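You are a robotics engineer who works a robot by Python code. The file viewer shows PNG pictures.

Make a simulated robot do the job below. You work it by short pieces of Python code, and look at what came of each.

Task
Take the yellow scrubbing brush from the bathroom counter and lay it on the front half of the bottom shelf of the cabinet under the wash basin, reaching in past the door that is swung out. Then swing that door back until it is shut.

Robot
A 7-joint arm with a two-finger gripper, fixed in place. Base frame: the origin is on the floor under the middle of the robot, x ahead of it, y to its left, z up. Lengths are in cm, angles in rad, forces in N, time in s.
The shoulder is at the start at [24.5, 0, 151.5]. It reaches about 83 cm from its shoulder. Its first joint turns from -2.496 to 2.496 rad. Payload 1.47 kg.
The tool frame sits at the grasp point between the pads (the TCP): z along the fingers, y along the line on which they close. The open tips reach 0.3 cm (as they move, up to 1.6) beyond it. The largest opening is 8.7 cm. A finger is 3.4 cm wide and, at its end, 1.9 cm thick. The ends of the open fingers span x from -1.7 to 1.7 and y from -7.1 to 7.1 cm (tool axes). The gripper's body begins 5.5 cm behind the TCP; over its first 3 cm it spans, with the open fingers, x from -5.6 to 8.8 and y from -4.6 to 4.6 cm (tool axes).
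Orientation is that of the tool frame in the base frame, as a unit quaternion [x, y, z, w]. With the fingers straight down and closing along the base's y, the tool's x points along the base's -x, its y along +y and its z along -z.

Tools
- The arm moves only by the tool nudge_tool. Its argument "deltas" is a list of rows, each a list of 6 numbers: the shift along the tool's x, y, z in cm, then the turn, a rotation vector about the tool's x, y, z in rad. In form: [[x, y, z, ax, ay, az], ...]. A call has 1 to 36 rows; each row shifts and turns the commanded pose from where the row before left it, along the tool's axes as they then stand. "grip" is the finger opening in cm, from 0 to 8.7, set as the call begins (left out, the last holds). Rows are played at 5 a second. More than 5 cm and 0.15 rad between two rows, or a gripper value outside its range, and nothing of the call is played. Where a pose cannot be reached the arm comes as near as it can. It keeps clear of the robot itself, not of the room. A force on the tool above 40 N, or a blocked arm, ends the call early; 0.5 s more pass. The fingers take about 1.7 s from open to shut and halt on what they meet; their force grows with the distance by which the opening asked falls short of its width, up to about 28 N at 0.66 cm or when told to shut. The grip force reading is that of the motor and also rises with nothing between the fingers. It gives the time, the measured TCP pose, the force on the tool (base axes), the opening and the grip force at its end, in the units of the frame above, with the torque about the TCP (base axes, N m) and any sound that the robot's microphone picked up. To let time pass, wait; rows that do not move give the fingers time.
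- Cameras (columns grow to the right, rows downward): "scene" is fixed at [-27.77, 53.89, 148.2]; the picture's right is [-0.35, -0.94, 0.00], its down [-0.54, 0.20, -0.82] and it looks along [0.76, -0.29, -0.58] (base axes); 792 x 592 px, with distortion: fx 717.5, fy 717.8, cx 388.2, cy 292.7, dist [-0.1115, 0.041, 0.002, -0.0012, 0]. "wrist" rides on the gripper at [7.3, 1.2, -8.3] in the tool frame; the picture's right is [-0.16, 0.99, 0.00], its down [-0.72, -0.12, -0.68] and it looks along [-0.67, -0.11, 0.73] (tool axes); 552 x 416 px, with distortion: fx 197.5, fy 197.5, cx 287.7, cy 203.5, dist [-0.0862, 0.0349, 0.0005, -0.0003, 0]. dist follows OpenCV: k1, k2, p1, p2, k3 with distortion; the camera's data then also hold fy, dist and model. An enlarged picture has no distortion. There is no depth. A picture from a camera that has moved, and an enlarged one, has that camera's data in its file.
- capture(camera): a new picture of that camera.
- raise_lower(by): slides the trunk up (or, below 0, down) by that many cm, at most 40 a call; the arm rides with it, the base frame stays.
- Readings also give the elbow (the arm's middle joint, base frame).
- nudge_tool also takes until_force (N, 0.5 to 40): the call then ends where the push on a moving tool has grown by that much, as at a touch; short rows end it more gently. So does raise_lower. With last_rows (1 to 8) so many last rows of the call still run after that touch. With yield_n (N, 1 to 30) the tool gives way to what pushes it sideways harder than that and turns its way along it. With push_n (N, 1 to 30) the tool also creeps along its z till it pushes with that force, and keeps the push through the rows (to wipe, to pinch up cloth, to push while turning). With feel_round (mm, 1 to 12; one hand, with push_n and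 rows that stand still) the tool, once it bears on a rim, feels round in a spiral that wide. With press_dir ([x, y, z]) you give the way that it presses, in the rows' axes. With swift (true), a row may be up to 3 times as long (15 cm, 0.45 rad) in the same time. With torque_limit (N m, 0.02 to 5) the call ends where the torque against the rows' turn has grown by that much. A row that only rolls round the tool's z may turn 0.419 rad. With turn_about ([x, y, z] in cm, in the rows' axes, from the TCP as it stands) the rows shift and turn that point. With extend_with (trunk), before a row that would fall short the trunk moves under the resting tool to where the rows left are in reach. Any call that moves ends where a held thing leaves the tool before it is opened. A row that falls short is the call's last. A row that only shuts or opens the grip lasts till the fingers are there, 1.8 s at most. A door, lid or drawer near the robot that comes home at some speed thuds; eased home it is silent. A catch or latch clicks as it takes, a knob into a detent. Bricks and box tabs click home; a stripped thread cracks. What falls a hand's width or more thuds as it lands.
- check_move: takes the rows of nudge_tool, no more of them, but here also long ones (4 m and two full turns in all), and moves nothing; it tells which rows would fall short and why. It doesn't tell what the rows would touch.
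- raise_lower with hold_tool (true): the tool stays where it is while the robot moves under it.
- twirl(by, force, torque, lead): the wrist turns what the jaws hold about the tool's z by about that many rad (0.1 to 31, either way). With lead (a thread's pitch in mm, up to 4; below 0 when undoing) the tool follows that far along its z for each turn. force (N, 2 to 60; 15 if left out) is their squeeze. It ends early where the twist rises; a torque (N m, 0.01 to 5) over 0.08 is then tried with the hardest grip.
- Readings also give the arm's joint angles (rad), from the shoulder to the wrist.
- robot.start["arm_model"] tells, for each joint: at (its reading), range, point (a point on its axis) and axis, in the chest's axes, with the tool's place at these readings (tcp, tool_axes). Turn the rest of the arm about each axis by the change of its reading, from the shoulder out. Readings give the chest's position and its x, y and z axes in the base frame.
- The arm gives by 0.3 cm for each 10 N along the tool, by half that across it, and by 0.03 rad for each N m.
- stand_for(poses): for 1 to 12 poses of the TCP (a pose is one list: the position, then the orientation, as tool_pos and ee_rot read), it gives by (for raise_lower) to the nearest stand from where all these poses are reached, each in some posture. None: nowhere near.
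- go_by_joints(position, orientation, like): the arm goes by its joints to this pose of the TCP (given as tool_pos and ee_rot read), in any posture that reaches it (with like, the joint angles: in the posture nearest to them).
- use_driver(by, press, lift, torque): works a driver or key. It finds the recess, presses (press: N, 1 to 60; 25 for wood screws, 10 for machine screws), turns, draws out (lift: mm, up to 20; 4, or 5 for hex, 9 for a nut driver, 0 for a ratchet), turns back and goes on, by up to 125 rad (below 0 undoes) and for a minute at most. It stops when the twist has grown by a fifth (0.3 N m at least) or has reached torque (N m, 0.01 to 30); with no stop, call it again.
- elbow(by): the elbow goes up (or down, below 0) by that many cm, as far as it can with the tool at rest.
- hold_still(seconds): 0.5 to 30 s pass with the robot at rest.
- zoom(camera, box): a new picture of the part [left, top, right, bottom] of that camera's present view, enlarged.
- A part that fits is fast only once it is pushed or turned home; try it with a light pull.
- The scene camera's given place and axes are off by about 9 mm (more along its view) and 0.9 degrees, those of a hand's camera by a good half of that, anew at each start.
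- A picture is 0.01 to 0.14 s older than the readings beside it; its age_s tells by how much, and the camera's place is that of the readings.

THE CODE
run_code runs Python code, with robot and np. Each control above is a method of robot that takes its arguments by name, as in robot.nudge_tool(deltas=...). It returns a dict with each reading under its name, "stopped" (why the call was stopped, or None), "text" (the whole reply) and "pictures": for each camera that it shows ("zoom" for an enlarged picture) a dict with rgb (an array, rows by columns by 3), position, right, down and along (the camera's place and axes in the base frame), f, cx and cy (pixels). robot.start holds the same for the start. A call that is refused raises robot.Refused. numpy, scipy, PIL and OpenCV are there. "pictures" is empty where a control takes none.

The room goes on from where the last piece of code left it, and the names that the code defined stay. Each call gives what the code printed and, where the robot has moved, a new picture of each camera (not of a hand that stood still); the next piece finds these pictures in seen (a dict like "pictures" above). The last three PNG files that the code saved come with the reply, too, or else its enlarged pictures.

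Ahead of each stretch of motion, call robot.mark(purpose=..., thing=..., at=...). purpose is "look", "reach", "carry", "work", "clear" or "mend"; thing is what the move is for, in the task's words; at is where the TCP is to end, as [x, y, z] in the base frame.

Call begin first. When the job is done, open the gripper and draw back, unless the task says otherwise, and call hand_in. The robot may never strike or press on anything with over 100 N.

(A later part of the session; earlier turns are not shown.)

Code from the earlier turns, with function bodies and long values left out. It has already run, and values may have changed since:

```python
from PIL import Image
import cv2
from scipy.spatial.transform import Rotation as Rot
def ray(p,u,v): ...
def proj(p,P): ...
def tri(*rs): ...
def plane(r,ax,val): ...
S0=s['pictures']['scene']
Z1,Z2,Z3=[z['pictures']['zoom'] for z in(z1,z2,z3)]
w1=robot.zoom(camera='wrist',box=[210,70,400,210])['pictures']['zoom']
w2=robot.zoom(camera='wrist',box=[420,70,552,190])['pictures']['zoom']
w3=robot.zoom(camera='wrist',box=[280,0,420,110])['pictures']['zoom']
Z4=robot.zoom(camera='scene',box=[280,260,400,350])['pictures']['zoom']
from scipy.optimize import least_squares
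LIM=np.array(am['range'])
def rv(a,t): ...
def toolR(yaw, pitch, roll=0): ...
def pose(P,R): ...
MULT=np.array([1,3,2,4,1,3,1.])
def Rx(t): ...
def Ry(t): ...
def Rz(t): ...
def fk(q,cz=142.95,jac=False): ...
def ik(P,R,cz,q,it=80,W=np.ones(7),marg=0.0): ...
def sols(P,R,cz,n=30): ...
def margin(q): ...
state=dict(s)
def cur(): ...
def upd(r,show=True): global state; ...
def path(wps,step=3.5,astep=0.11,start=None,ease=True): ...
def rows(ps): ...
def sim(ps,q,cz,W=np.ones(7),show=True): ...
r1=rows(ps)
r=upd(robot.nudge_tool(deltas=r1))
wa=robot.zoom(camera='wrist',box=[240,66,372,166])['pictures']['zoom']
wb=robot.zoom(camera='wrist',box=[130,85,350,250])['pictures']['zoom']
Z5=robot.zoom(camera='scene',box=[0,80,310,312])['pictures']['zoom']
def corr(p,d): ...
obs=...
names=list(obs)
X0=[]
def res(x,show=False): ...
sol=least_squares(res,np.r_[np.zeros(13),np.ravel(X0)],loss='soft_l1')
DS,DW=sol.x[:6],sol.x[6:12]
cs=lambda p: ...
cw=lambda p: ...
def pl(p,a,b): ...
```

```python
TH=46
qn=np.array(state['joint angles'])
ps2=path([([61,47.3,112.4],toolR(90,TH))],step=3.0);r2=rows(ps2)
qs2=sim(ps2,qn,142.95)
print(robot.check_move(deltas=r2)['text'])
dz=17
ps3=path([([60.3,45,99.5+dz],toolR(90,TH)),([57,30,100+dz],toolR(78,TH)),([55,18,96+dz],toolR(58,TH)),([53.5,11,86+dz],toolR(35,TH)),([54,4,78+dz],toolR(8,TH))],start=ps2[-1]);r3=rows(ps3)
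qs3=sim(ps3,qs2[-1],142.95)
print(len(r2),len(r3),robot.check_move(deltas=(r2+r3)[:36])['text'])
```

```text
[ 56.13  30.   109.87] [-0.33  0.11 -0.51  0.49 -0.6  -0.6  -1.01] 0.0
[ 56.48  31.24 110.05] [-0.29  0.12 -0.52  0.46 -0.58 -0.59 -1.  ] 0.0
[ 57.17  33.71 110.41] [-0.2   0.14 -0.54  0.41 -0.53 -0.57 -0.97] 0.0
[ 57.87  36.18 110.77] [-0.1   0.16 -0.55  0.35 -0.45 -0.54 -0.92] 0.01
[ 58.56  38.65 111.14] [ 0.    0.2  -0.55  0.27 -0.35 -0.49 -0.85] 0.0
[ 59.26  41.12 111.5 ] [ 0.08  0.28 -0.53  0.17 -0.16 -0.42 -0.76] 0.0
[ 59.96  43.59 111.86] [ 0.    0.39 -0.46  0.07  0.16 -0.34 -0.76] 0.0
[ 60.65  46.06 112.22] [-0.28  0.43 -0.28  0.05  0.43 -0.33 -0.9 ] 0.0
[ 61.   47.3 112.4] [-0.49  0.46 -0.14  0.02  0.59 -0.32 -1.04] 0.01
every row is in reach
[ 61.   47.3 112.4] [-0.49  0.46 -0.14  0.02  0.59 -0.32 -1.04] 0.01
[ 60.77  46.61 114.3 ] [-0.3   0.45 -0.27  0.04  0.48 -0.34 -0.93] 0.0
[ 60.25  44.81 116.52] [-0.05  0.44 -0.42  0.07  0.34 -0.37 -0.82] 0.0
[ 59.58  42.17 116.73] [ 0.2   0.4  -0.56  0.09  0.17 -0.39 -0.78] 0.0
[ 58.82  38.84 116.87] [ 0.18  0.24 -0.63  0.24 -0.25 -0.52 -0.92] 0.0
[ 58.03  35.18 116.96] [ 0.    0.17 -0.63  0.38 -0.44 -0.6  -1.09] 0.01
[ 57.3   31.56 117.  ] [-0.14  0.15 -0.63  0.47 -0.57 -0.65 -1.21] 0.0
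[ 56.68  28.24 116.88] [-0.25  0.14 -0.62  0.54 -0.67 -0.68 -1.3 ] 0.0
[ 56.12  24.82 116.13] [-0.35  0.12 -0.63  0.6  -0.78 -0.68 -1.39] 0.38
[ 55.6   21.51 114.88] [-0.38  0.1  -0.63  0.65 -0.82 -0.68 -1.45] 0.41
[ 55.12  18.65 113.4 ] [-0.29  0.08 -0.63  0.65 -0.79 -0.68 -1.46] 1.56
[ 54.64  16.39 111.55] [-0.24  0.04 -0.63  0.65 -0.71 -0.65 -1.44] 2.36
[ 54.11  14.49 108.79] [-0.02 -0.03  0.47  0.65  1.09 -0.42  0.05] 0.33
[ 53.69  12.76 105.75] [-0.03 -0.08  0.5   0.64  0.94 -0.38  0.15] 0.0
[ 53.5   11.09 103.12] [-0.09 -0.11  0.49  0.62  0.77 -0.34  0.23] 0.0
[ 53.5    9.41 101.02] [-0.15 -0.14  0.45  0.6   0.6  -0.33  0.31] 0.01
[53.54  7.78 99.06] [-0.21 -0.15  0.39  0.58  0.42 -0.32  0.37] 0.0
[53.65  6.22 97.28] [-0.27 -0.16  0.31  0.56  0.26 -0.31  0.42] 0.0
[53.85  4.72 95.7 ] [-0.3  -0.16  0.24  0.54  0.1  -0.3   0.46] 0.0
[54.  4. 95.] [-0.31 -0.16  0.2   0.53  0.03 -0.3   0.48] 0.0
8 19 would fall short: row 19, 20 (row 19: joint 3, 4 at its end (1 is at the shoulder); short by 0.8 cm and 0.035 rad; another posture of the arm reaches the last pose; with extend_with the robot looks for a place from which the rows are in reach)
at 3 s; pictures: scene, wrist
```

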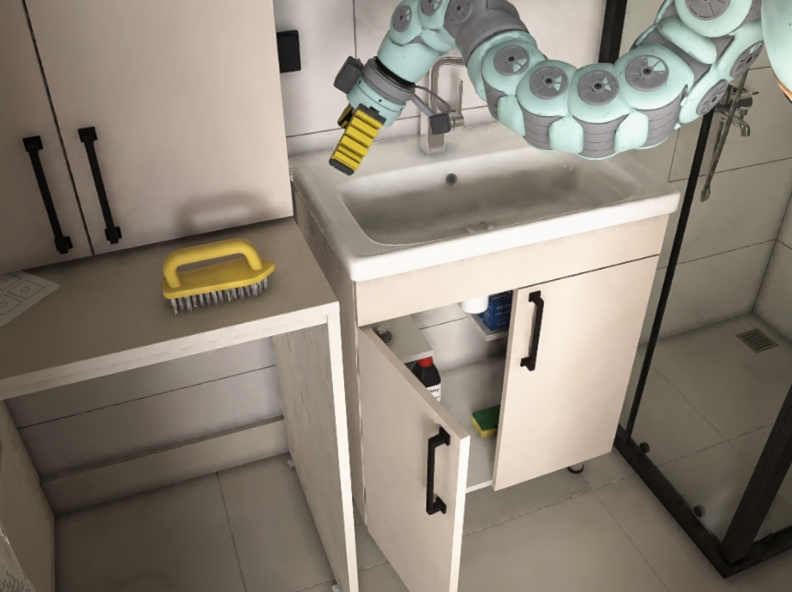

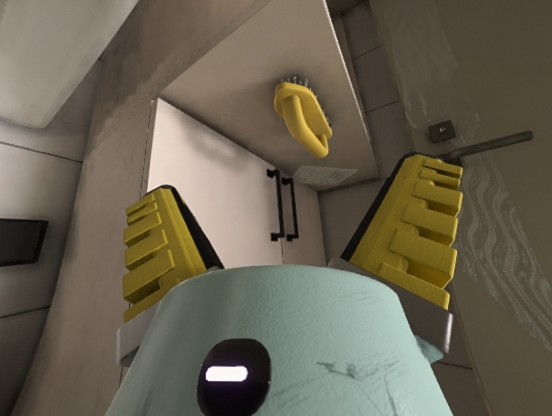

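```python
robot.mark(purpose='reach',thing='yellow scrubbing brush',at=[61,47.3,95.4])
r=upd(robot.nudge_tool(deltas=r2,grip=7.0))
stB=dict(r)
def overlay(p,pts,fn,box=None,sc=3):
    im=np.ascontiguousarray(p['rgb']).copy()
    im=cv2.resize(im,None,fx=sc,fy=sc,interpolation=cv2.INTER_CUBIC)
    for P in pts:
        u,v=(proj(p,P)+0.5)*sc
        if abs(u)<1e4 and abs(v)<1e4: cv2.circle(im,(int(u),int(v)),3,(255,0,0),-1)
    if box: im=im[box[1]*sc:box[3]*sc,box[0]*sc:box[2]*sc]
    Image.fromarray(im).save(fn)
P,R=cur()
overlay(cs(r['pictures']['scene']),[P,P+R[:,1]*3.5,P-R[:,1]*3.5,P+R@[7.3,1.2,-8.3],P-[0,0,17]]+list(fk(state['joint angles'],state['chest position'][2])[2]),'o.png',[100,0,500,330],2)
```

```text
t: 5.3
tool_pos: [60.85, 47.43, 112.43]
ee_rot: [0.656, -0.655, -0.265, -0.264]
force: [-0.1, 0.5, 0.0]
wrist_torque: [0.01, -0.01, -0.03]
opening: 7.11
grip_force: 2.9
joint angles: [-0.525, 0.463, -0.122, 0.012, 0.606, -0.321, -1.047]
elbow: [50.59, 20.93, 131.4]
joints allow a turn about the tool's z of: [4.189, -1.92]
trunk travel left (down, up): [-80.5, 43.5]
chest position: [0.09, 0.01, 142.94]
chest axes: [[1.0, 0.0, 0.0], [0.0, 1.0, -0.0001], [0.0, 0.0001, 1.0]]
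Traceback (most recent call last):
  File "code13", line 14, in <module>
    overlay(cs(r['pictures']['scene']),[P,P+R[:,1]*3.5,P-R[:,1]*3.5,P+R@[7.3,1.2,-8.3],P-[0,0,17]]+list(fk(state['joint angles'],state['chest position'][2])[2]),'o.png',[100,0,500,330],2)
               ~~~~~~~~~~~~~^^^^^^^^^
KeyError: 'scene'
at 5 s; pictures: scene, wrist
```

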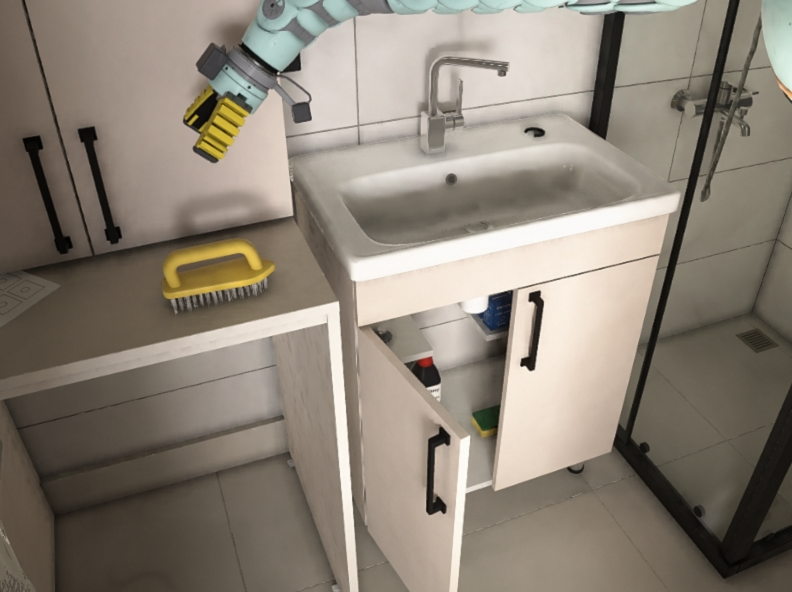

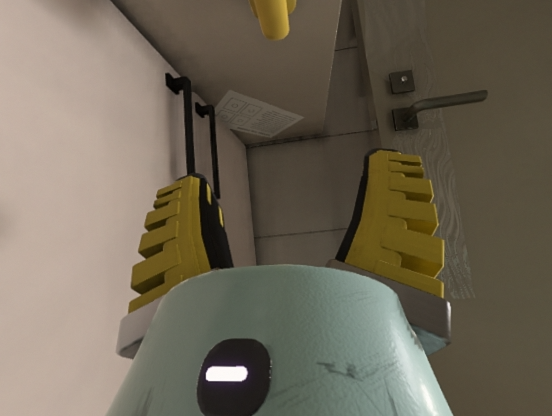

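```python
S2=seen['scene'];W2=seen['wrist']
P,R=cur()
overlay(cs(S2),[P,P+R[:,1]*3.5,P-R[:,1]*3.5,P+R@[7.3,1.2,-8.3],P-[0,0,17]]+list(fk(state['joint angles'],state['chest position'][2])[2]),'o.png',[140,0,400,330],3)
overlay(cw(W2),[[P[0],y,95.5] for y in (48,50,52,53.5)]+[[72.25,70.16,88.3],[78.25,64.84,89.09]],'o2.png',[150,0,400,180],3)
```

```text
at 5 s; pictures: o.png, o2.png
```

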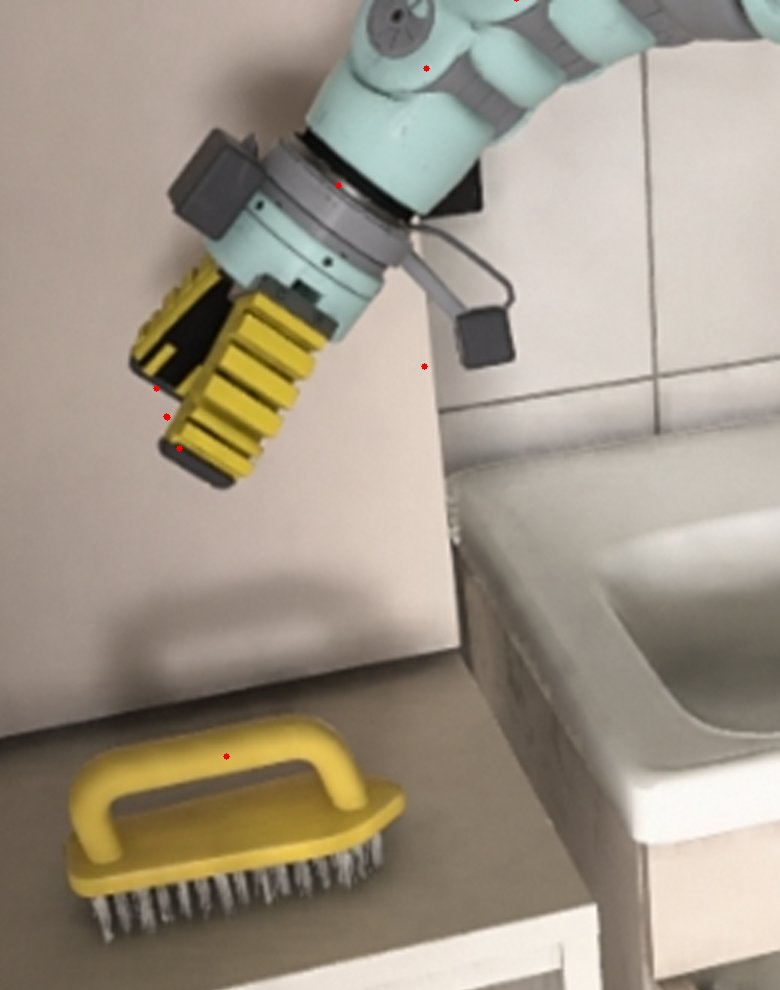

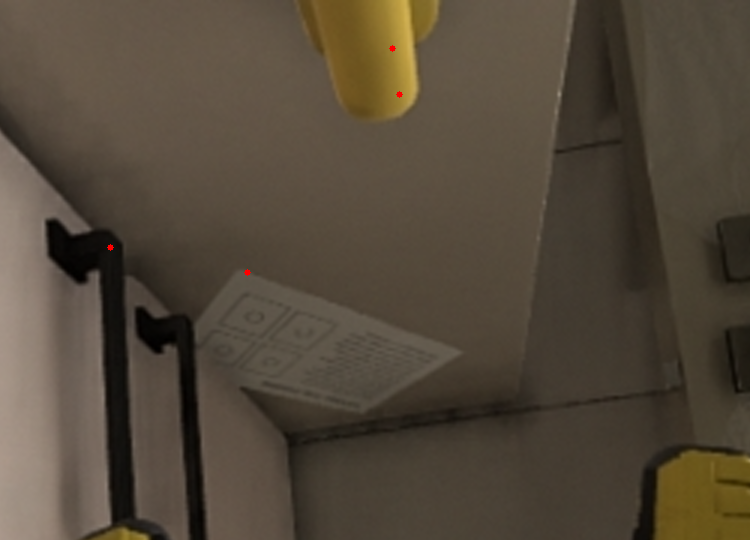

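```python
Z6=robot.zoom(camera='scene',box=[160,50,320,170])['pictures']['zoom']
wc=robot.zoom(camera='wrist',box=[150,0,350,150])['pictures']['zoom']
```

```text
at 5 s; pictures: 046_zoom.png, 047_zoom.png
```

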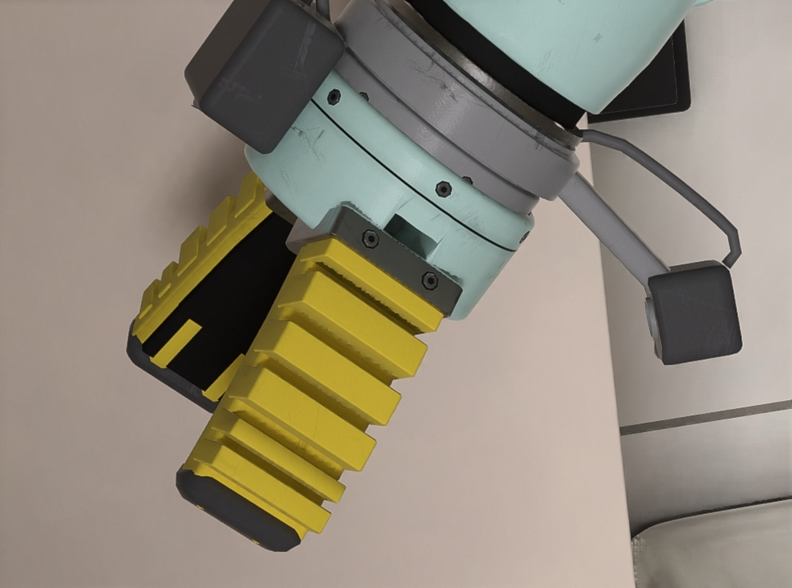

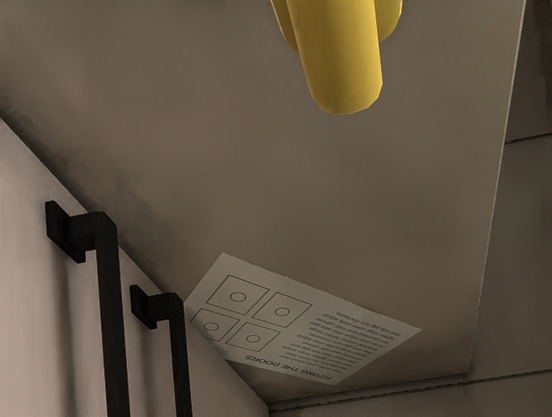

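```python
obs['paper'].append(('w',wc,223,252))
obs['circ']=[('s',Z5,78,531),('w',wc,238,297),('w',wb,443,225)]
PB,RB=cur()
known=[(Z6,(210,441),PB+RB@[0,0,0.6],0.002)]
def BA():
    global names,sol,DS,DW,XX
    names=list(obs);X0=[]
    for n in names:
        o=obs[n]
        X0.append(tri(*[ray(p,u,v) for _,p,u,v in o])[0] if len(o)>1 else plane(ray(*o[0][1:]),0,66.5))
    def res2(x):
        return np.r_[res(x),np.ravel([(proj(corr(p,x[:6]),P)-uv)/p['f']/sg for p,uv,P,sg in known])]
    sol=least_squares(res2,np.r_[np.zeros(13),np.ravel(X0)])
    res(sol.x,True);DS,DW=sol.x[:6],sol.x[6:12];XX=dict(zip(names,sol.x[13:].reshape(-1,3)))
    print(DS[:3],np.degrees(DS[3:]),DW[:3],np.degrees(DW[3:]),np.degrees(sol.x[12]),sol.fun[-2*len(known):])
BA()
n1,c1=pl(cs(Z1),(230,226),(460,181));n2,c2=pl(cw(wa),(257,285),(322,358));n3,c3=pl(cw(wc),(330,0),(343,75))
for y in(43,47.5,52):
    print('handle axis',np.linalg.solve([n1,n2,[0,1,0]],[c1,c2,y]),np.linalg.solve([n1,n3,[0,1,0]],[c1,c3,y]),np.linalg.solve([n2,n3,[0,1,0]],[c2,c3,y]))
print('post near',tri(ray(cs(Z1),582,277),ray(cw(wa),211,150),ray(cw(w2),440,285)),'post far',tri(ray(cs(Z1),178,362),ray(cw(wa),331,301)))
```

```text
rd_bl s [-0.05 -0.14] [67.52 -6.73 11.05]
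rd_bl w [ 0.11 -0.4 ] [67.52 -6.73 11.05]
rd_tl s [0.02 0.24] [67.52 -6.72 69.89]
rd_tl w [-0.15 -0.02] [67.52 -6.72 69.89]
rd_tr s [-0.17 -0.49] [ 67.36 -39.76  69.86]
rd_br s [0.08 0.05] [ 67.37 -39.76  11.05]
ap_ll s [0.4  0.61] [67.65 25.38 70.  ]
ap_ll w [0.37 0.67] [67.65 25.38 70.  ]
ct_top s [0.21 0.73] [52.63 32.69 87.61]
ct_top w [-0.08  0.34] [52.63 32.69 87.61]
ct_bot s [-0.03  0.16] [52.64 32.67 85.93]
ct_bot w [0.13 0.06] [52.64 32.67 85.93]
uc_r s [-0.13 -0.  ] [78.44 32.77 88.54]
uc_r w [ 0.1  -0.29] [78.44 32.77 88.54]
uc_l s [-0.14 -0.5 ] [78.57 65.69 88.51]
uc_l w [-0.01 -0.22] [78.57 65.69 88.51]
paper s [ 0.4  -0.36] [72.72 71.05 87.55]
paper w [-1.27 -0.94] [72.72 71.05 87.55]
paper w [0.97 1.02] [72.72 71.05 87.55]
sponge s [-0.09 -0.02] [ 82.81 -10.62  15.41]
sponge w [-0.15 -0.06] [ 82.81 -10.62  15.41]
tip s [0.3  0.28] [61.3  39.92 91.09]
tip w [ 0.57 -0.59] [61.3  39.92 91.09]
tip w [-1.06  0.11] [61.3  39.92 91.09]
circ s [ 0.   -0.28] [73.71 76.42 87.62]
circ w [1.03 0.82] [73.71 76.42 87.62]
circ w [-1.6  -1.67] [73.71 76.42 87.62]
[-0.6   0.45 -0.66] [ 0.07 -0.38  0.73] [-0.42 -0.14  0.55] [ 0.54  0.1  -0.24] -0.25295987825733457 [-1.62 -0.48]
handle axis [61.36 43.   94.98] [61.4  43.   94.96] [61.4 43.  94.9]
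handle axis [61.35 47.5  94.99] [61.43 47.5  94.95] [61.44 47.5  94.84]
handle axis [61.35 52.   95.01] [61.46 52.   94.94] [61.47 52.   94.78]
post near (array([61.06, 42.49, 91.18]), [0.13822116278274207, 0.17770774081105545, 0.1296957339539677]) post far (array([60.94, 54.47, 91.2 ]), [0.11103727467260134, 0.11103727467259862])
at 5 s; pictures: none, as the robot has not moved
```

```python
robot.mark(purpose='reach',thing='yellow scrubbing brush',at=[61.3,47.6,94.9])
r=upd(robot.raise_lower(by=-17.5))
Z7=robot.zoom(camera='scene',box=[150,180,350,330])['pictures']['zoom']
```

```text
t: 8.5
tool_pos: [60.97, 47.47, 94.99]
ee_rot: [-0.656, 0.656, 0.264, 0.263]
force: [0.5, -0.6, -0.2]
wrist_torque: [0.03, 0.01, 0.0]
opening: 7.11
grip_force: 2.2
joint angles: [-0.534, 0.464, -0.115, 0.01, 0.611, -0.319, -1.054]
elbow: [50.5, 21.02, 114.0]
trunk travel left (down, up): [-63.0, 61.0]
chest position: [-0.01, -0.01, 125.56]
chest axes: [[1.0, 0.0, 0.0], [0.0, 1.0, 0.0], [0.0, 0.0, 1.0]]
at 9 s; pictures: scene, wrist, 049_zoom.png
```

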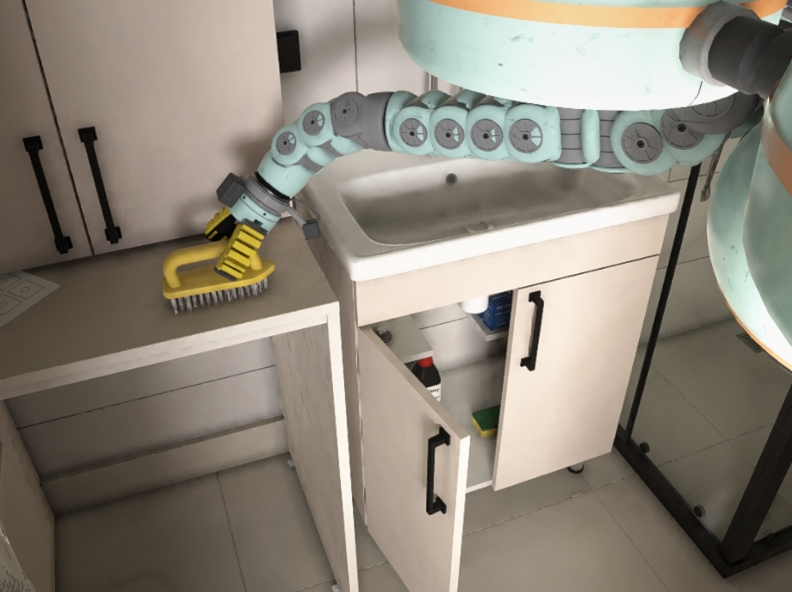

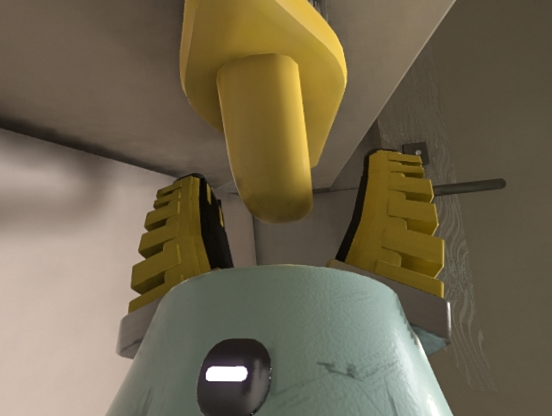

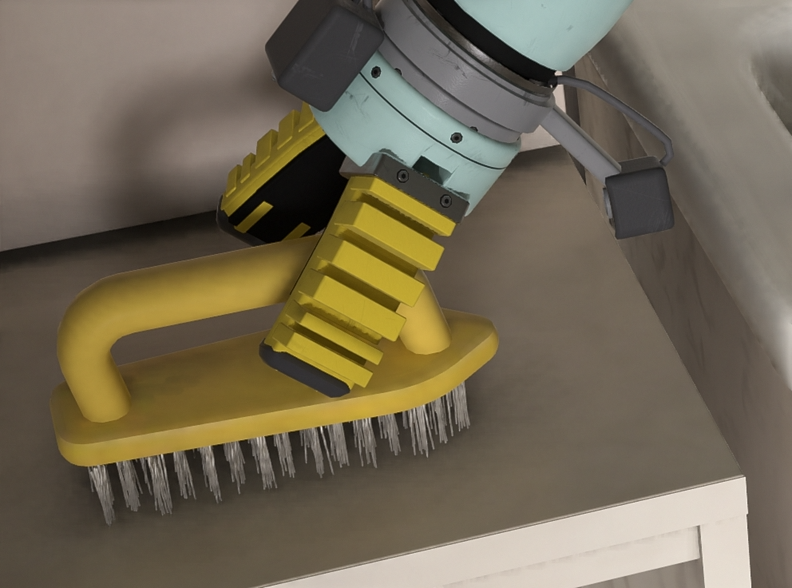

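```python
P,R=cur()
robot.mark(purpose='reach',thing='yellow scrubbing brush',at=[61.35,47.6,94.9])
d=R.T@np.array([0.38,0.15,-0.05])
r=upd(robot.nudge_tool(deltas=[list(map(float,d))+[0,0,0]]+[[0]*6]*7,grip=0))
stG=dict(r)
Z8=robot.zoom(camera='scene',box=[150,180,350,330])['pictures']['zoom']
```

```text
t: 10.2
tool_pos: [61.43, 47.77, 95.19]
ee_rot: [0.657, -0.655, -0.263, -0.265]
force: [-0.3, -0.5, 2.5]
mean force: [-0.23, -0.73, 1.01]
wrist_torque: [0.02, 0.03, 0.01]
opening: 1.65
grip_force: 31.0
joint angles: [-0.7, 0.499, -0.003, -0.044, 0.728, -0.302, -1.203]
elbow: [50.56, 21.88, 115.82]
joints allow a turn about the tool's z of: [4.189, -1.745]
trunk travel left (down, up): [-63.0, 61.0]
chest position: [0.05, -0.1, 125.49]
chest axes: [[1.0, 0.0, 0.0003], [0.0, 1.0, 0.0001], [-0.0003, -0.0001, 1.0]]
at 10 s; pictures: scene, wrist, 052_zoom.png
```

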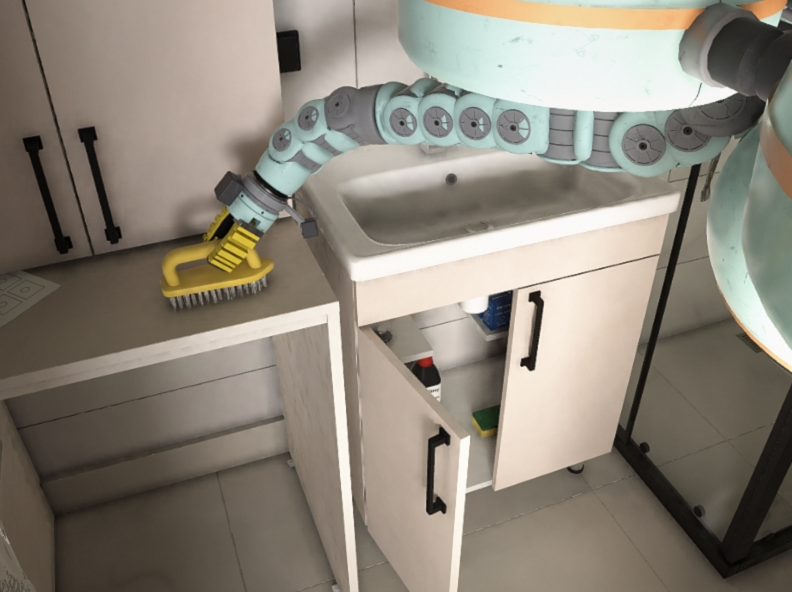

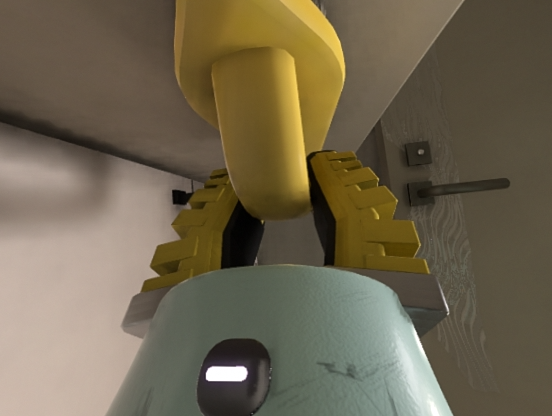

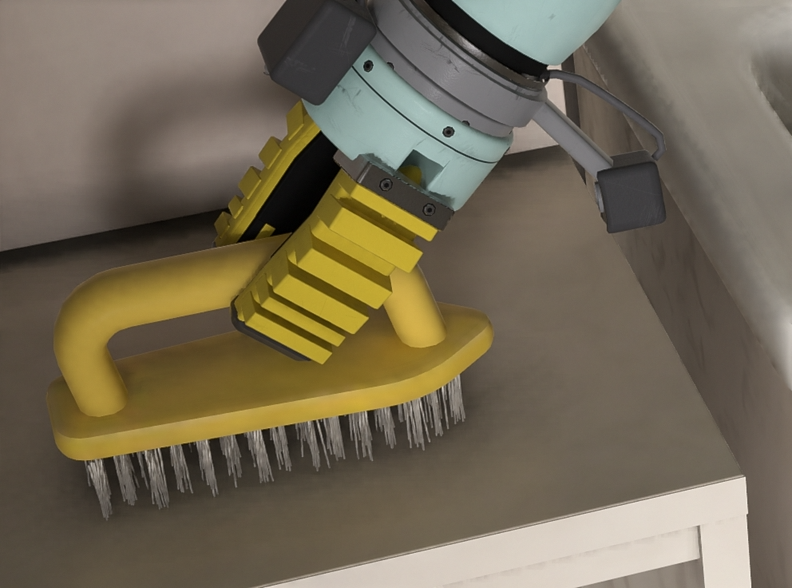

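```python
zt=69.9;xf=67.55
print('door top free outer',plane(ray(cs(Z2),428,550),2,zt),'inner',plane(ray(cs(Z2),459,537),2,zt))
print('door top hinge outer',plane(ray(cs(Z4),514,437),2,zt),'inner',plane(ray(cs(Z4),578,424),2,zt))
print('door from wrist top outer',[plane(ray(cw(w3),u,v),2,zt) for u,v in [(290,20),(316,410)]],'inner',[plane(ray(cw(w3),u,v),2,zt) for u,v in [(251,10),(285,410)]],'bottom free',plane(ray(cw(w3),129,47),2,11.05))
print('shelf front s',[plane(ray(cs(Z3),u,v),0,69.5) for u,v in [(410,265),(486,239),(410,278)]])
print('shelf front w',[plane(ray(cw(w1),u,v),2,12.8) for u,v in [(165,119),(335,90)]])
print('shelf back', [plane(ray(cs(Z2),u,v),2,12.8) for u,v in [(358,329),(575,268)]])
print('sponge', [plane(ray(cs(Z2),u,v),2,12.8) for u,v in [(501,544),(466,490)]])
print('bottles', [plane(ray(cw(w1),u,v),2,12.8) for u,v in [(222,236),(268,228),(315,222),(162,196),(167,228)]])
n1,c1=pl(cs(S0),(365,280),(670,212));n2,c2=pl(cw(w1),(0,337),(480,272))
print('basin lower front edge',np.linalg.solve([n1,n2,[0,1,0]],[c1,c2,5]))
print('basin', [plane(ray(cs(S0),u,v),0,66) for u,v in [(356,262),(357,281),(680,192)]])
print('upper shelf',[[plane(ray(cs(Z2),u,v),0,x) for u,v in [(338,261),(512,212),(512,232)]] for x in (70,75,80)])
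print('rhandle',tri(ray(cs(Z2),660,327),ray(cw(w1),101,175)),tri(ray(cs(Z2),690,104),ray(cw(w1),73,238)))
```

```text
door top free outer [36.79 19.98 69.9 ] inner [36.99 18.33 69.9 ]
door top hinge outer [67.78 25.37 69.9 ] inner [67.68 23.56 69.9 ]
door from wrist top outer [array([40.33, 20.37, 69.9 ]), array([58.36, 23.42, 69.9 ])] inner [array([39.71, 18.52, 69.9 ]), array([58.05, 21.45, 69.9 ])] bottom free [37.5  18.05 11.05]
shelf front s [array([69.5 ,  0.03, 12.74]), array([69.5 , -6.72, 12.93]), array([69.5 , -0.06, 11.12])]
shelf front w [array([69.46, -6.71, 12.8 ]), array([69.47, 23.2 , 12.8 ])]
shelf back [array([109.94, -10.82,  12.8 ]), array([110.28, -32.33,  12.8 ])]
sponge [array([ 82.73, -10.95,  12.8 ]), array([ 89.  , -10.99,  12.8 ])]
bottles [array([93.  , -0.23, 12.8 ]), array([92.72,  9.26, 12.8 ]), array([92.91, 18.73, 12.8 ]), array([ 82.96, -10.45,  12.8 ]), array([ 89.56, -10.97,  12.8 ])]
basin lower front edge [65.64  5.   81.13]
basin [array([66.  , 25.71, 84.74]), array([66.  , 25.69, 80.98]), array([ 66.  , -40.09,  85.12])]
upper shelf [[array([70.  ,  9.61, 57.88]), array([70. , -2.1, 58.2]), array([70.  , -2.22, 56.57])], [array([75.  ,  7.32, 53.28]), array([75.  , -4.99, 53.62]), array([75.  , -5.11, 51.91])], [array([80.  ,  5.02, 48.69]), array([80.  , -7.88, 49.04]), array([80.  , -8.01, 47.25])]]
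rhandle (array([ 64.57, -10.31,  50.55]), [0.04462216958270443, 0.04462216958273115]) (array([63.91, -9.8 , 68.49]), [0.014548616524022418, 0.01454861652403535])
at 10 s; pictures: none, as the robot has not moved
```

```python
S3=seen['scene']
Z9=robot.zoom(camera='scene',box=[380,0,792,310])['pictures']['zoom']
uv=[(402,45),(412,63),(440,81),(500,98),(560,107),(620,110),(680,105)]
for z in (120,125,130,135,140):
    Q=np.array([plane(ray(cs(S3),u,v),2,z) for u,v in uv])[:,:2]
    A=np.c_[2*Q,np.ones(len(Q))];c=np.linalg.lstsq(A,(Q**2).sum(1),rcond=None)[0]
    print(z,c[:2],np.sqrt(c[2]+c[0]**2+c[1]**2))
print('shower floor',[plane(ray(cs(S0),u,v),2,0) for u,v in [(615,447),(722,578),(792,555)]])
```

```text
120 [53.41 -1.99] 22.6383122269089
125 [38.93  8.06] 18.62695692807982
130 [24.45 18.11] 14.615601629246637
135 [ 9.97 28.16] 10.604246330413597
140 [-4.51 38.21] 6.59289103158011
shower floor [array([ 76.21, -49.45,   0.  ]), array([ 31.95, -49.04,   0.  ]), array([ 30.08, -69.2 ,   0.  ])]
at 10 s; pictures: 054_zoom.png
```

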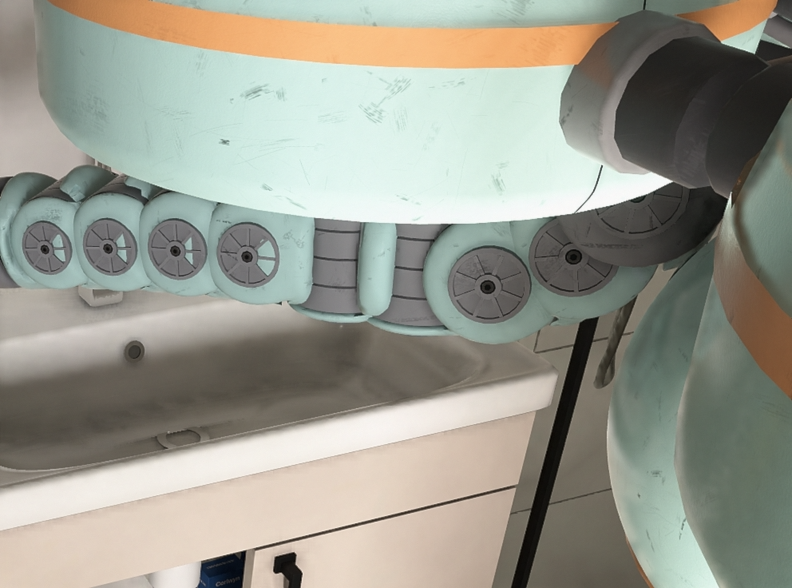

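```python
PG,RG=cur();qG=np.array(state['joint angles']);czG=state['chest position'][2]
# brush outline in tool axes
BR=np.array([RG.T@np.array(v) for v in [(-2.9,8.6,-7.5),(2.9,8.6,-7.5),(-2.9,8.6,-3.5),(2.9,8.6,-3.5),(-3,-4,-7.5),(3,-4,-7.5),(0,-7.8,-7.5),(0,7.5,1)]])
def sdbox(P,lo,hi):
    c=(np.array(lo)+hi)/2;h=(np.array(hi)-lo)/2;d=np.abs(P-c)-h
    return np.linalg.norm(np.maximum(d,0),axis=-1)+np.minimum(d.max(-1),0)
HINGE=np.array([67.7,25.4,0])
def sddoor(P,ang):
    L=(P-HINGE)@Rz(-np.radians(ang))  # into shut-door axes
    return np.minimum(sdbox(L,[0,-31.6,11],[1.8,0,69.9]),sdbox(L,[-3.7,-29.5,50.5],[0,-27,68.6]))
def sdroom(P):
    return np.array([sdbox(P,[52.6,32.7,0],[110,100,87.6]),sdbox(P,[65.6,-41,81],[110,26.5,85.5]),sdbox(P,[67.5,-40,70],[110,25.4,81]),
      sdbox(P,[67.5,-40,11],[69.5,-6.7,70]),sdbox(P,[63.8,-11.5,50.5],[67.5,-9,68.6]),sdbox(P,[69.5,23.2,11],[110,25.4,70]),sdbox(P,[70,-40,48],[110,24,58]),
      sdbox(P,[78.4,32.7,87],[110,100,200]),sdbox(P,[92.7,-5,12],[100,23,42]),sdbox(P,[82.7,-21,12],[89.5,-10.5,15.5])])
RAD=np.array([7,6,6,6,5.5,5.5,5,5,5,5,4.5,4.5,4.2,4.2,4.5])
def spheres(q,cz,brush=True,op=1.7):
    p,R,pts=fk(q,cz)
    G=np.array([[0,0,-8.5],[8.3,1.2,-9.5],[-5,0,-9.5],[0,op/2+1.5,-3],[0,-op/2-1.5,-3]]);Gr=[4.6,2,2.3,2.2,2.2]
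    C=np.r_[pts[:-1],p+G@R.T];r=np.r_[RAD,Gr]
    if brush: C=np.r_[C,p+BR@R.T];r=np.r_[r,np.zeros(len(BR))]
    return C,r,p,R
def clear(q,cz,ang=80,**k):
    C,r,p,R=spheres(q,cz,**k);D=np.r_[sdroom(C),[sddoor(C,ang)]]-r
    i=np.unravel_index(D.argmin(),D.shape);return round(float(D.min()),1),int(i[0]),int(i[1])
print(sddoor(np.array([[36.9,19.2,60],[50,21.5,60]]),80))
UP=RG.T@[0,0,1]
PE=np.array([53.8,4,81.]);RE=toolR(7,TH)
qE,e=ik(PE,RE,czG,[-0.1,-0.16,0,0.58,0,-0.37,0]);print(qE,e)
N=12
def cost(x):
    Q=np.r_[[qG],x.reshape(-1,7),[qE]];out=[];T=[]
    for i,q in enumerate(Q):
        C,r,p,R=spheres(q,czG);T.append(np.r_[p,12*R[:,1],12*R[:,2]])
        if 0<i<len(Q)-1:
            D=(np.r_[sdroom(C),[sddoor(C,80)]]-r).min(0)
            out+=list(4*np.maximum((3.5 if i>1 else 2.5)-D,0))
            out+=list(25*(R@UP)[:2])
            out+=list(40*np.maximum(0.15-np.minimum(q-LIM[:,0],LIM[:,1]-q)*MULT,0))
    T=np.array(T)
    return np.r_[out,np.ravel(np.diff(Q,axis=0)*MULT*10),np.ravel(np.diff(T,axis=0)*0.6),np.ravel(np.diff(T,2,axis=0)*1.0)]
x0=np.linspace(qG,qE,N+2)[1:-1].ravel()
so=least_squares(cost,x0,max_nfev=40)
QC=np.r_[[qG],so.x.reshape(-1,7),[qE]]
def ypr(R):
    z=R[:,2];yaw=np.degrees(np.arctan2(z[1],z[0]));pit=np.degrees(np.arcsin(-z[2]))
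    return np.array([yaw,pit,np.degrees(Rot.from_matrix(toolR(yaw,pit).T@R).as_rotvec()[2])])
for q in QC:
    p,R,_=fk(q,czG);print(p,ypr(R),q,clear(q,czG))
```

```text
[-0.19 -0.77]
[-0.15 -0.16 -0.01  0.58 -0.03 -0.35  0.01] 0.0007678859927241218
[61.47 47.54 94.99] [89.64 46.18 -0.23] [-0.7   0.5  -0.   -0.04  0.73 -0.3  -1.2 ] (-0.1, 0, 21)
[63.31 44.82 97.56] [93.2  46.1   0.29] [-0.64  0.46  0.01  0.05  0.69 -0.4  -1.14] (2.4, 0, 25)
[64.29 41.44 98.83] [93.9  45.87  0.24] [-0.58  0.41  0.03  0.14  0.7  -0.48 -1.07] (3.7, 0, 25)
[64.47 37.49 99.44] [92.74 45.75  0.09] [-0.52  0.36  0.05  0.23  0.75 -0.54 -0.98] (4.3, 0, 25)
[63.92 33.17 99.63] [90.11 45.57 -0.15] [-0.44  0.3   0.06  0.32  0.81 -0.59 -0.88] (4.6, 0, 21)
[62.7  28.68 99.34] [86.19 45.09 -0.47] [-0.34  0.25  0.07  0.4   0.89 -0.62 -0.78] (4.4, 0, 20)
[60.88 24.27 98.24] [81.1  44.45 -0.73] [-0.22  0.18  0.08  0.47  0.96 -0.63 -0.69] (3.4, 0, 20)
[58.58 20.37 95.41] [74.88 46.03 -0.74] [-0.13  0.11  0.1   0.53  0.96 -0.63 -0.63] (3.3, 0, 20)
[56.3  17.93 92.04] [67.34 46.65  0.22] [-0.08  0.03  0.1   0.58  0.88 -0.6  -0.58] (3.3, 1, 21)
[54.98 15.77 88.86] [56.73 46.85  0.35] [-0.07 -0.04  0.1   0.6   0.73 -0.55 -0.53] (3.5, 1, 23)
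[54.05 13.37 86.12] [45.09 47.13  0.43] [-0.08 -0.09  0.08  0.61  0.56 -0.49 -0.45] (3.5, 1, 23)
[53.53 10.55 83.97] [32.63 47.38  0.3 ] [-0.11 -0.13  0.06  0.61  0.37 -0.44 -0.32] (3.4, 1, 23)
[53.59  7.37 82.36] [19.75 46.97  0.01] [-0.14 -0.16  0.03  0.6   0.17 -0.4  -0.17] (3.8, 1, 23)
[53.8  4.  81. ] [ 7. 46.  0.] [-0.15 -0.16 -0.01  0.58 -0.03 -0.35  0.01] (4.4, 1, 27)
at 10 s; pictures: none, as the robot has not moved
```

```python
wp=[([61.6,46.2,98.3],90),([62.8,38,99.8],90),([62.2,28.7,99.4],86),([58.4,20.4,95.6],75),([54.9,15.8,88.9],57),([53.4,10.5,84],33),([53.8,4,81],7)]
ps3=path([(p,toolR(y,TH)) for p,y in wp],step=3.0,astep=0.10);r3=rows(ps3)
qs3=sim(ps3,qG,czG,show=False)
for (p,R),q in zip(ps3,qs3):print(p,q,round(float(np.linalg.norm(fk(q,czG)[0]-p)),2),clear(q,czG))
ck=robot.check_move(deltas=r3)['text'];print(len(r3),ck)
if ck.startswith('every row') and min(clear(q,czG)[0] for q in qs3[3:])>2.5:
    robot.mark(purpose='carry',thing='yellow scrubbing brush',at=[79,7,20.3])
    r=upd(robot.nudge_tool(deltas=r3))
```

```text
[61.43 47.77 95.19] [-0.74  0.48  0.02 -0.01  0.7  -0.32 -1.16] 0.03 (0.1, 0, 24)
[61.48 47.24 96.79] [-0.73  0.55  0.02 -0.11  0.8  -0.28 -1.32] 0.0 (1.7, 0, 25)
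[61.68 45.63 98.57] [-0.68  0.61  0.01 -0.19  0.89 -0.26 -1.47] 0.0 (3.4, 0, 25)
[62.18 42.99 99.31] [-0.77  0.65  0.13 -0.23  0.86 -0.26 -1.63] 0.01 (4.2, 0, 25)
[62.69 39.83 99.73] [-1.19  0.64  0.49 -0.16  0.55 -0.34 -1.62] 0.0 (4.6, 0, 25)
[62.79 36.86 99.79] [-1.33  0.64  0.62 -0.13  0.48 -0.38 -1.65] 0.0 (4.7, 0, 25)
[62.67 33.9  99.72] [-1.28  0.65  0.63 -0.13  0.45 -0.4  -1.69] 0.77 (4.3, 0, 21)
[62.44 30.97 99.57] [-1.21  0.65  0.63 -0.13  0.43 -0.42 -1.73] 1.62 (3.8, 0, 21)
[62.13 28.22 99.35] [-1.14  0.65  0.63 -0.14  0.42 -0.43 -1.76] 2.42 (3.2, 0, 21)
[61.28 25.55 98.62] [-1.06  0.65  0.63 -0.16  0.42 -0.43 -1.82] 3.34 (2.0, 0, 21)
[59.99 23.01 97.39] [-0.95  0.65  0.63 -0.2   0.43 -0.42 -1.92] 4.31 (0.2, 0, 21)
[58.66 20.82 95.93] [-0.8   0.65  0.63 -0.26  0.49 -0.37 -2.11] 5.13 (1.7, 1, 25)
[57.48 19.13 94.2 ] [-0.71  0.65  0.63 -0.3   0.5  -0.33 -2.17] 5.45 (2.0, 1, 21)
[56.25 17.71 91.91] [-0.71  0.65  0.63 -0.3   0.43 -0.32 -2.06] 5.83 (0.2, 1, 23)
[55.22 16.42 89.72] [-0.71  0.65  0.63 -0.3   0.36 -0.3  -1.93] 6.51 (-0.1, 1, 23)
[54.62 15.13 88.15] [-0.7   0.65  0.63 -0.3   0.31 -0.28 -1.81] 7.28 (-0.7, 1, 23)
[54.13 13.9  86.84] [-0.7   0.65  0.63 -0.3   0.26 -0.27 -1.69] 8.04 (0.1, 1, 23)
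[53.73 12.72 85.7 ] [-0.7   0.65  0.63 -0.3   0.21 -0.25 -1.55] 8.75 (-0.5, 1, 27)
[53.47 11.52 84.7 ] [-0.71  0.65  0.63 -0.3   0.15 -0.23 -1.4 ] 9.37 (-1.7, 1, 27)
[53.4  10.25 83.84] [-0.71  0.65  0.63 -0.3   0.07 -0.21 -1.24] 9.86 (-1.8, 1, 27)
[53.41  8.93 83.06] [-0.73  0.65  0.63 -0.3  -0.03 -0.19 -1.03] 10.27 (-1.5, 2, 23)
[53.44  7.56 82.35] [-0.75  0.65  0.63 -0.3  -0.17 -0.18 -0.78] 10.61 (-1.9, 2, 23)
[53.53  6.16 81.72] [-0.78  0.65  0.63 -0.3  -0.36 -0.16 -0.45] 10.85 (-2.1, 2, 23)
[53.69  4.73 81.21] [-0.82  0.65  0.63 -0.3  -0.6  -0.15 -0.08] 10.98 (-2.1, 2, 23)
[53.8  4.  81. ] [-0.83  0.65  0.63 -0.3  -0.71 -0.15  0.09] 11.0 (-2.1, 2, 23)
24 every row is in reach
at 10 s; pictures: scene, wrist
```

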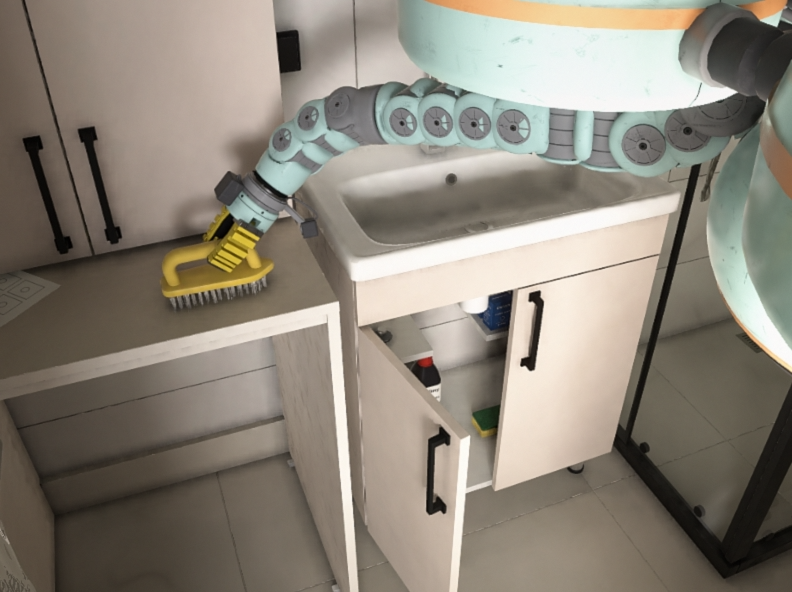

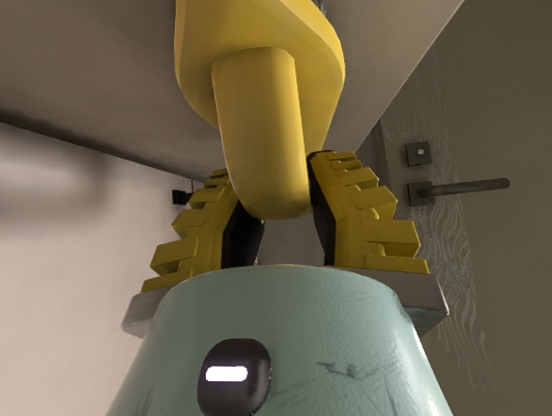

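```python
wp[0]=([61.3,44.2,98.0],90)
wp[1]=([62.4,37,99.7],90)
ps3=path([(p,toolR(y,TH)) for p,y in wp],step=3.0,astep=0.10);r3=rows(ps3)
qs3=sim(ps3,qG,czG,show=False)
for (p,R),q in zip(ps3,qs3):print(p,q,round(float(np.linalg.norm(fk(q,czG)[0]-p)),2),clear(q,czG))
ck=robot.check_move(deltas=r3)['text'];print(len(r3),ck)
if ck.startswith('every row') and min(clear(q,czG)[0] for q in qs3[3:])>2.5:
    robot.mark(purpose='carry',thing='yellow scrubbing brush',at=[79,7,20.3])
    r=upd(robot.nudge_tool(deltas=r3))
```

```text
[61.43 47.77 95.19] [-0.74  0.48  0.02 -0.01  0.7  -0.32 -1.16] 0.03 (0.1, 0, 24)
[61.34 46.66 96.3 ] [-1.06  0.51  0.26 -0.05  0.78 -0.34 -1.32] 0.0 (1.2, 0, 25)
[61.3  44.25 97.98] [-1.27  0.54  0.43 -0.07  0.74 -0.37 -1.44] 0.0 (2.9, 0, 25)
[61.68 41.5  98.95] [-1.36  0.56  0.53 -0.07  0.69 -0.39 -1.5 ] 0.0 (3.8, 0, 25)
[62.28 38.54 99.6 ] [-1.42  0.57  0.61 -0.06  0.65 -0.42 -1.55] 0.0 (4.5, 0, 25)
[62.39 35.56 99.69] [-1.32  0.65  0.63 -0.13  0.45 -0.39 -1.68] 0.4 (4.4, 0, 21)
[62.34 32.5  99.61] [-1.25  0.65  0.63 -0.13  0.44 -0.41 -1.71] 1.26 (4.0, 0, 21)
[62.24 29.53 99.45] [-1.17  0.65  0.63 -0.14  0.43 -0.43 -1.74] 2.06 (3.5, 0, 21)
[61.83 26.75 99.05] [-1.1   0.65  0.63 -0.15  0.42 -0.44 -1.79] 2.88 (2.7, 0, 21)
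[60.64 24.04 97.97] [-1.    0.65  0.63 -0.18  0.42 -0.43 -1.87] 3.89 (1.0, 0, 21)
[59.17 21.62 96.51] [-0.87  0.65  0.63 -0.23  0.46 -0.39 -2.02] 4.84 (1.1, 1, 25)
[57.93 19.7  94.92] [-0.72  0.65  0.63 -0.3   0.52 -0.34 -2.2 ] 5.39 (2.6, 1, 25)
[56.64 18.16 92.69] [-0.71  0.65  0.63 -0.3   0.45 -0.32 -2.1 ] 5.66 (0.8, 1, 23)
[55.49 16.8  90.32] [-0.71  0.65  0.63 -0.3   0.38 -0.3  -1.97] 6.29 (0.0, 1, 23)
[54.76 15.46 88.52] [-0.71  0.65  0.63 -0.3   0.33 -0.29 -1.84] 7.08 (-0.5, 1, 23)
[54.24 14.18 87.14] [-0.7   0.65  0.63 -0.3   0.27 -0.27 -1.72] 7.87 (-0.2, 1, 23)
[53.8  12.96 85.92] [-0.7   0.65  0.63 -0.3   0.22 -0.25 -1.58] 8.61 (-0.3, 1, 27)
[53.5  11.73 84.87] [-0.71  0.65  0.63 -0.3   0.16 -0.24 -1.43] 9.27 (-1.5, 1, 27)
[53.4  10.43 83.96] [-0.71  0.65  0.63 -0.3   0.08 -0.22 -1.26] 9.8 (-1.9, 1, 27)
[53.4   9.07 83.14] [-0.72  0.65  0.63 -0.3  -0.01 -0.2  -1.06] 10.23 (-1.5, 2, 23)
[53.44  7.67 82.4 ] [-0.75  0.65  0.63 -0.3  -0.15 -0.18 -0.8 ] 10.59 (-1.9, 2, 23)
[53.52  6.23 81.75] [-0.78  0.65  0.63 -0.3  -0.35 -0.16 -0.47] 10.84 (-2.1, 2, 23)
[53.68  4.75 81.22] [-0.82  0.65  0.63 -0.3  -0.59 -0.15 -0.09] 10.98 (-2.1, 2, 23)
[53.8  4.  81. ] [-0.83  0.65  0.63 -0.3  -0.71 -0.15  0.09] 11.0 (-2.1, 2, 23)
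23 every row is in reach
at 10 s; pictures: scene, wrist
```

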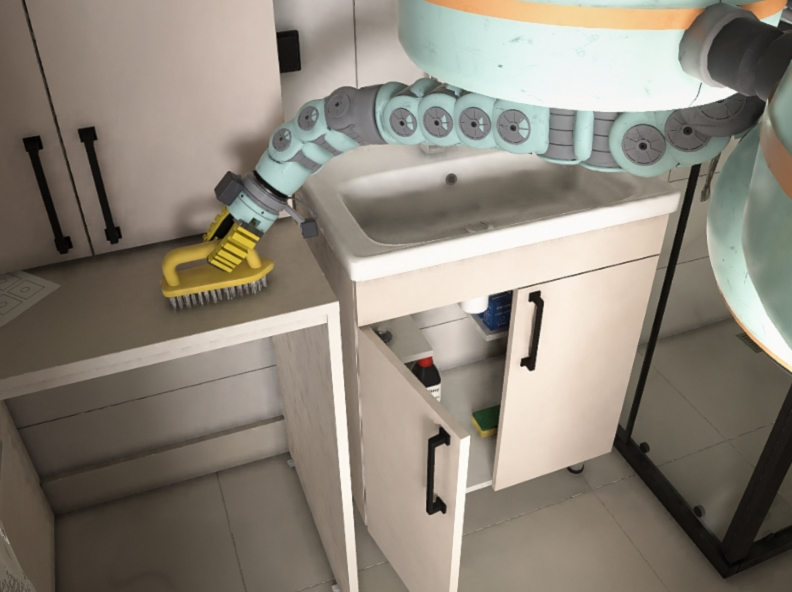

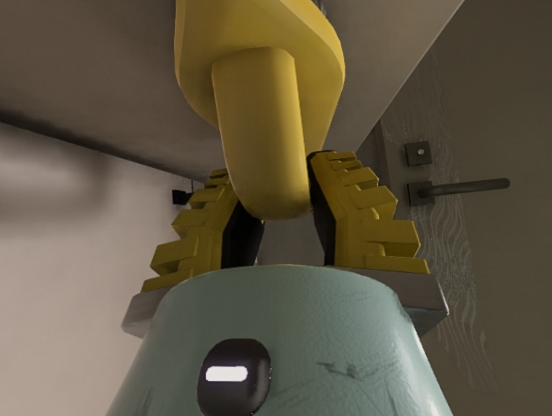

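```python
psa=path([([61.4,45.3,98.2],toolR(90,TH)),([62.4,37,99.7],toolR(90,TH))],step=3.0,astep=0.10)
psb=path([(p,toolR(y,TH)) for p,y in wp[2:]],step=3.0,astep=0.10,start=psa[-1])
ck=robot.check_move(deltas=rows(psa)+rows(psb))['text'];print(ck)
if ck.startswith('every row'):
    robot.mark(purpose='carry',thing='yellow scrubbing brush',at=[79,7,20.3])
    r=upd(robot.nudge_tool(deltas=rows(psa)))
    q=np.array(r['joint angles'])
    if q[3]>0.1 and r['stopped'] is None and r['opening']>1.3:
        qs=sim(psb,q,r['chest position'][2],show=False)
        cl=[clear(q_,czG)[0] for q_ in qs];print(cl,qs[-1])
        ck=robot.check_move(deltas=rows(psb))['text'];print(ck)
        if ck.startswith('every row') and min(cl)>2.3:
            r=upd(robot.nudge_tool(deltas=rows(psb)))
```

```text
every row is in reach
t: 12.1
tool_pos: [62.29, 36.83, 99.47]
ee_rot: [-0.654, 0.657, 0.266, 0.265]
force: [-0.4, 0.0, -1.7]
wrist_torque: [0.0, 0.02, -0.02]
opening: 1.57
grip_force: 30.2
joint angles: [-0.614, 0.307, 0.126, 0.307, 0.838, -0.56, -0.817]
elbow: [50.13, 12.84, 108.43]
joints allow a turn about the tool's z of: [4.189, -2.094]
trunk travel left (down, up): [-63.0, 61.0]
chest position: [-0.02, 0.06, 125.56]
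chest axes: [[1.0, 0.0, -0.0001], [0.0, 1.0, -0.0002], [0.0001, 0.0002, 1.0]]
[4.5, 4.5, 4.4, 4.3, 3.9, 2.8, 2.5, 3.1, 3.0, 3.5, 3.6, 3.6, 3.6, 3.5, 3.4, 3.5, 3.8, 4.1, 4.5, 4.4] [-0.17 -0.16  0.07  0.58  0.01 -0.35  0.17]
every row is in reach
t: 16.3
tool_pos: [53.76, 3.92, 80.47]
ee_rot: [-0.054, 0.926, 0.022, 0.373]
force: [0.5, -0.1, -0.7]
wrist_torque: [-0.01, 0.01, 0.01]
opening: 1.57
grip_force: 30.1
joint angles: [-0.192, -0.164, 0.124, 0.576, 0.03, -0.351, 0.272]
elbow: [24.13, -3.21, 94.52]
joints allow a turn about the tool's z of: [4.189, -0.873]
trunk travel left (down, up): [-63.0, 61.0]
chest position: [-0.02, 0.04, 125.44]
chest axes: [[1.0, 0.0, -0.0001], [0.0, 1.0, 0.0], [0.0001, 0.0, 1.0]]
at 16 s; pictures: scene, wrist
```

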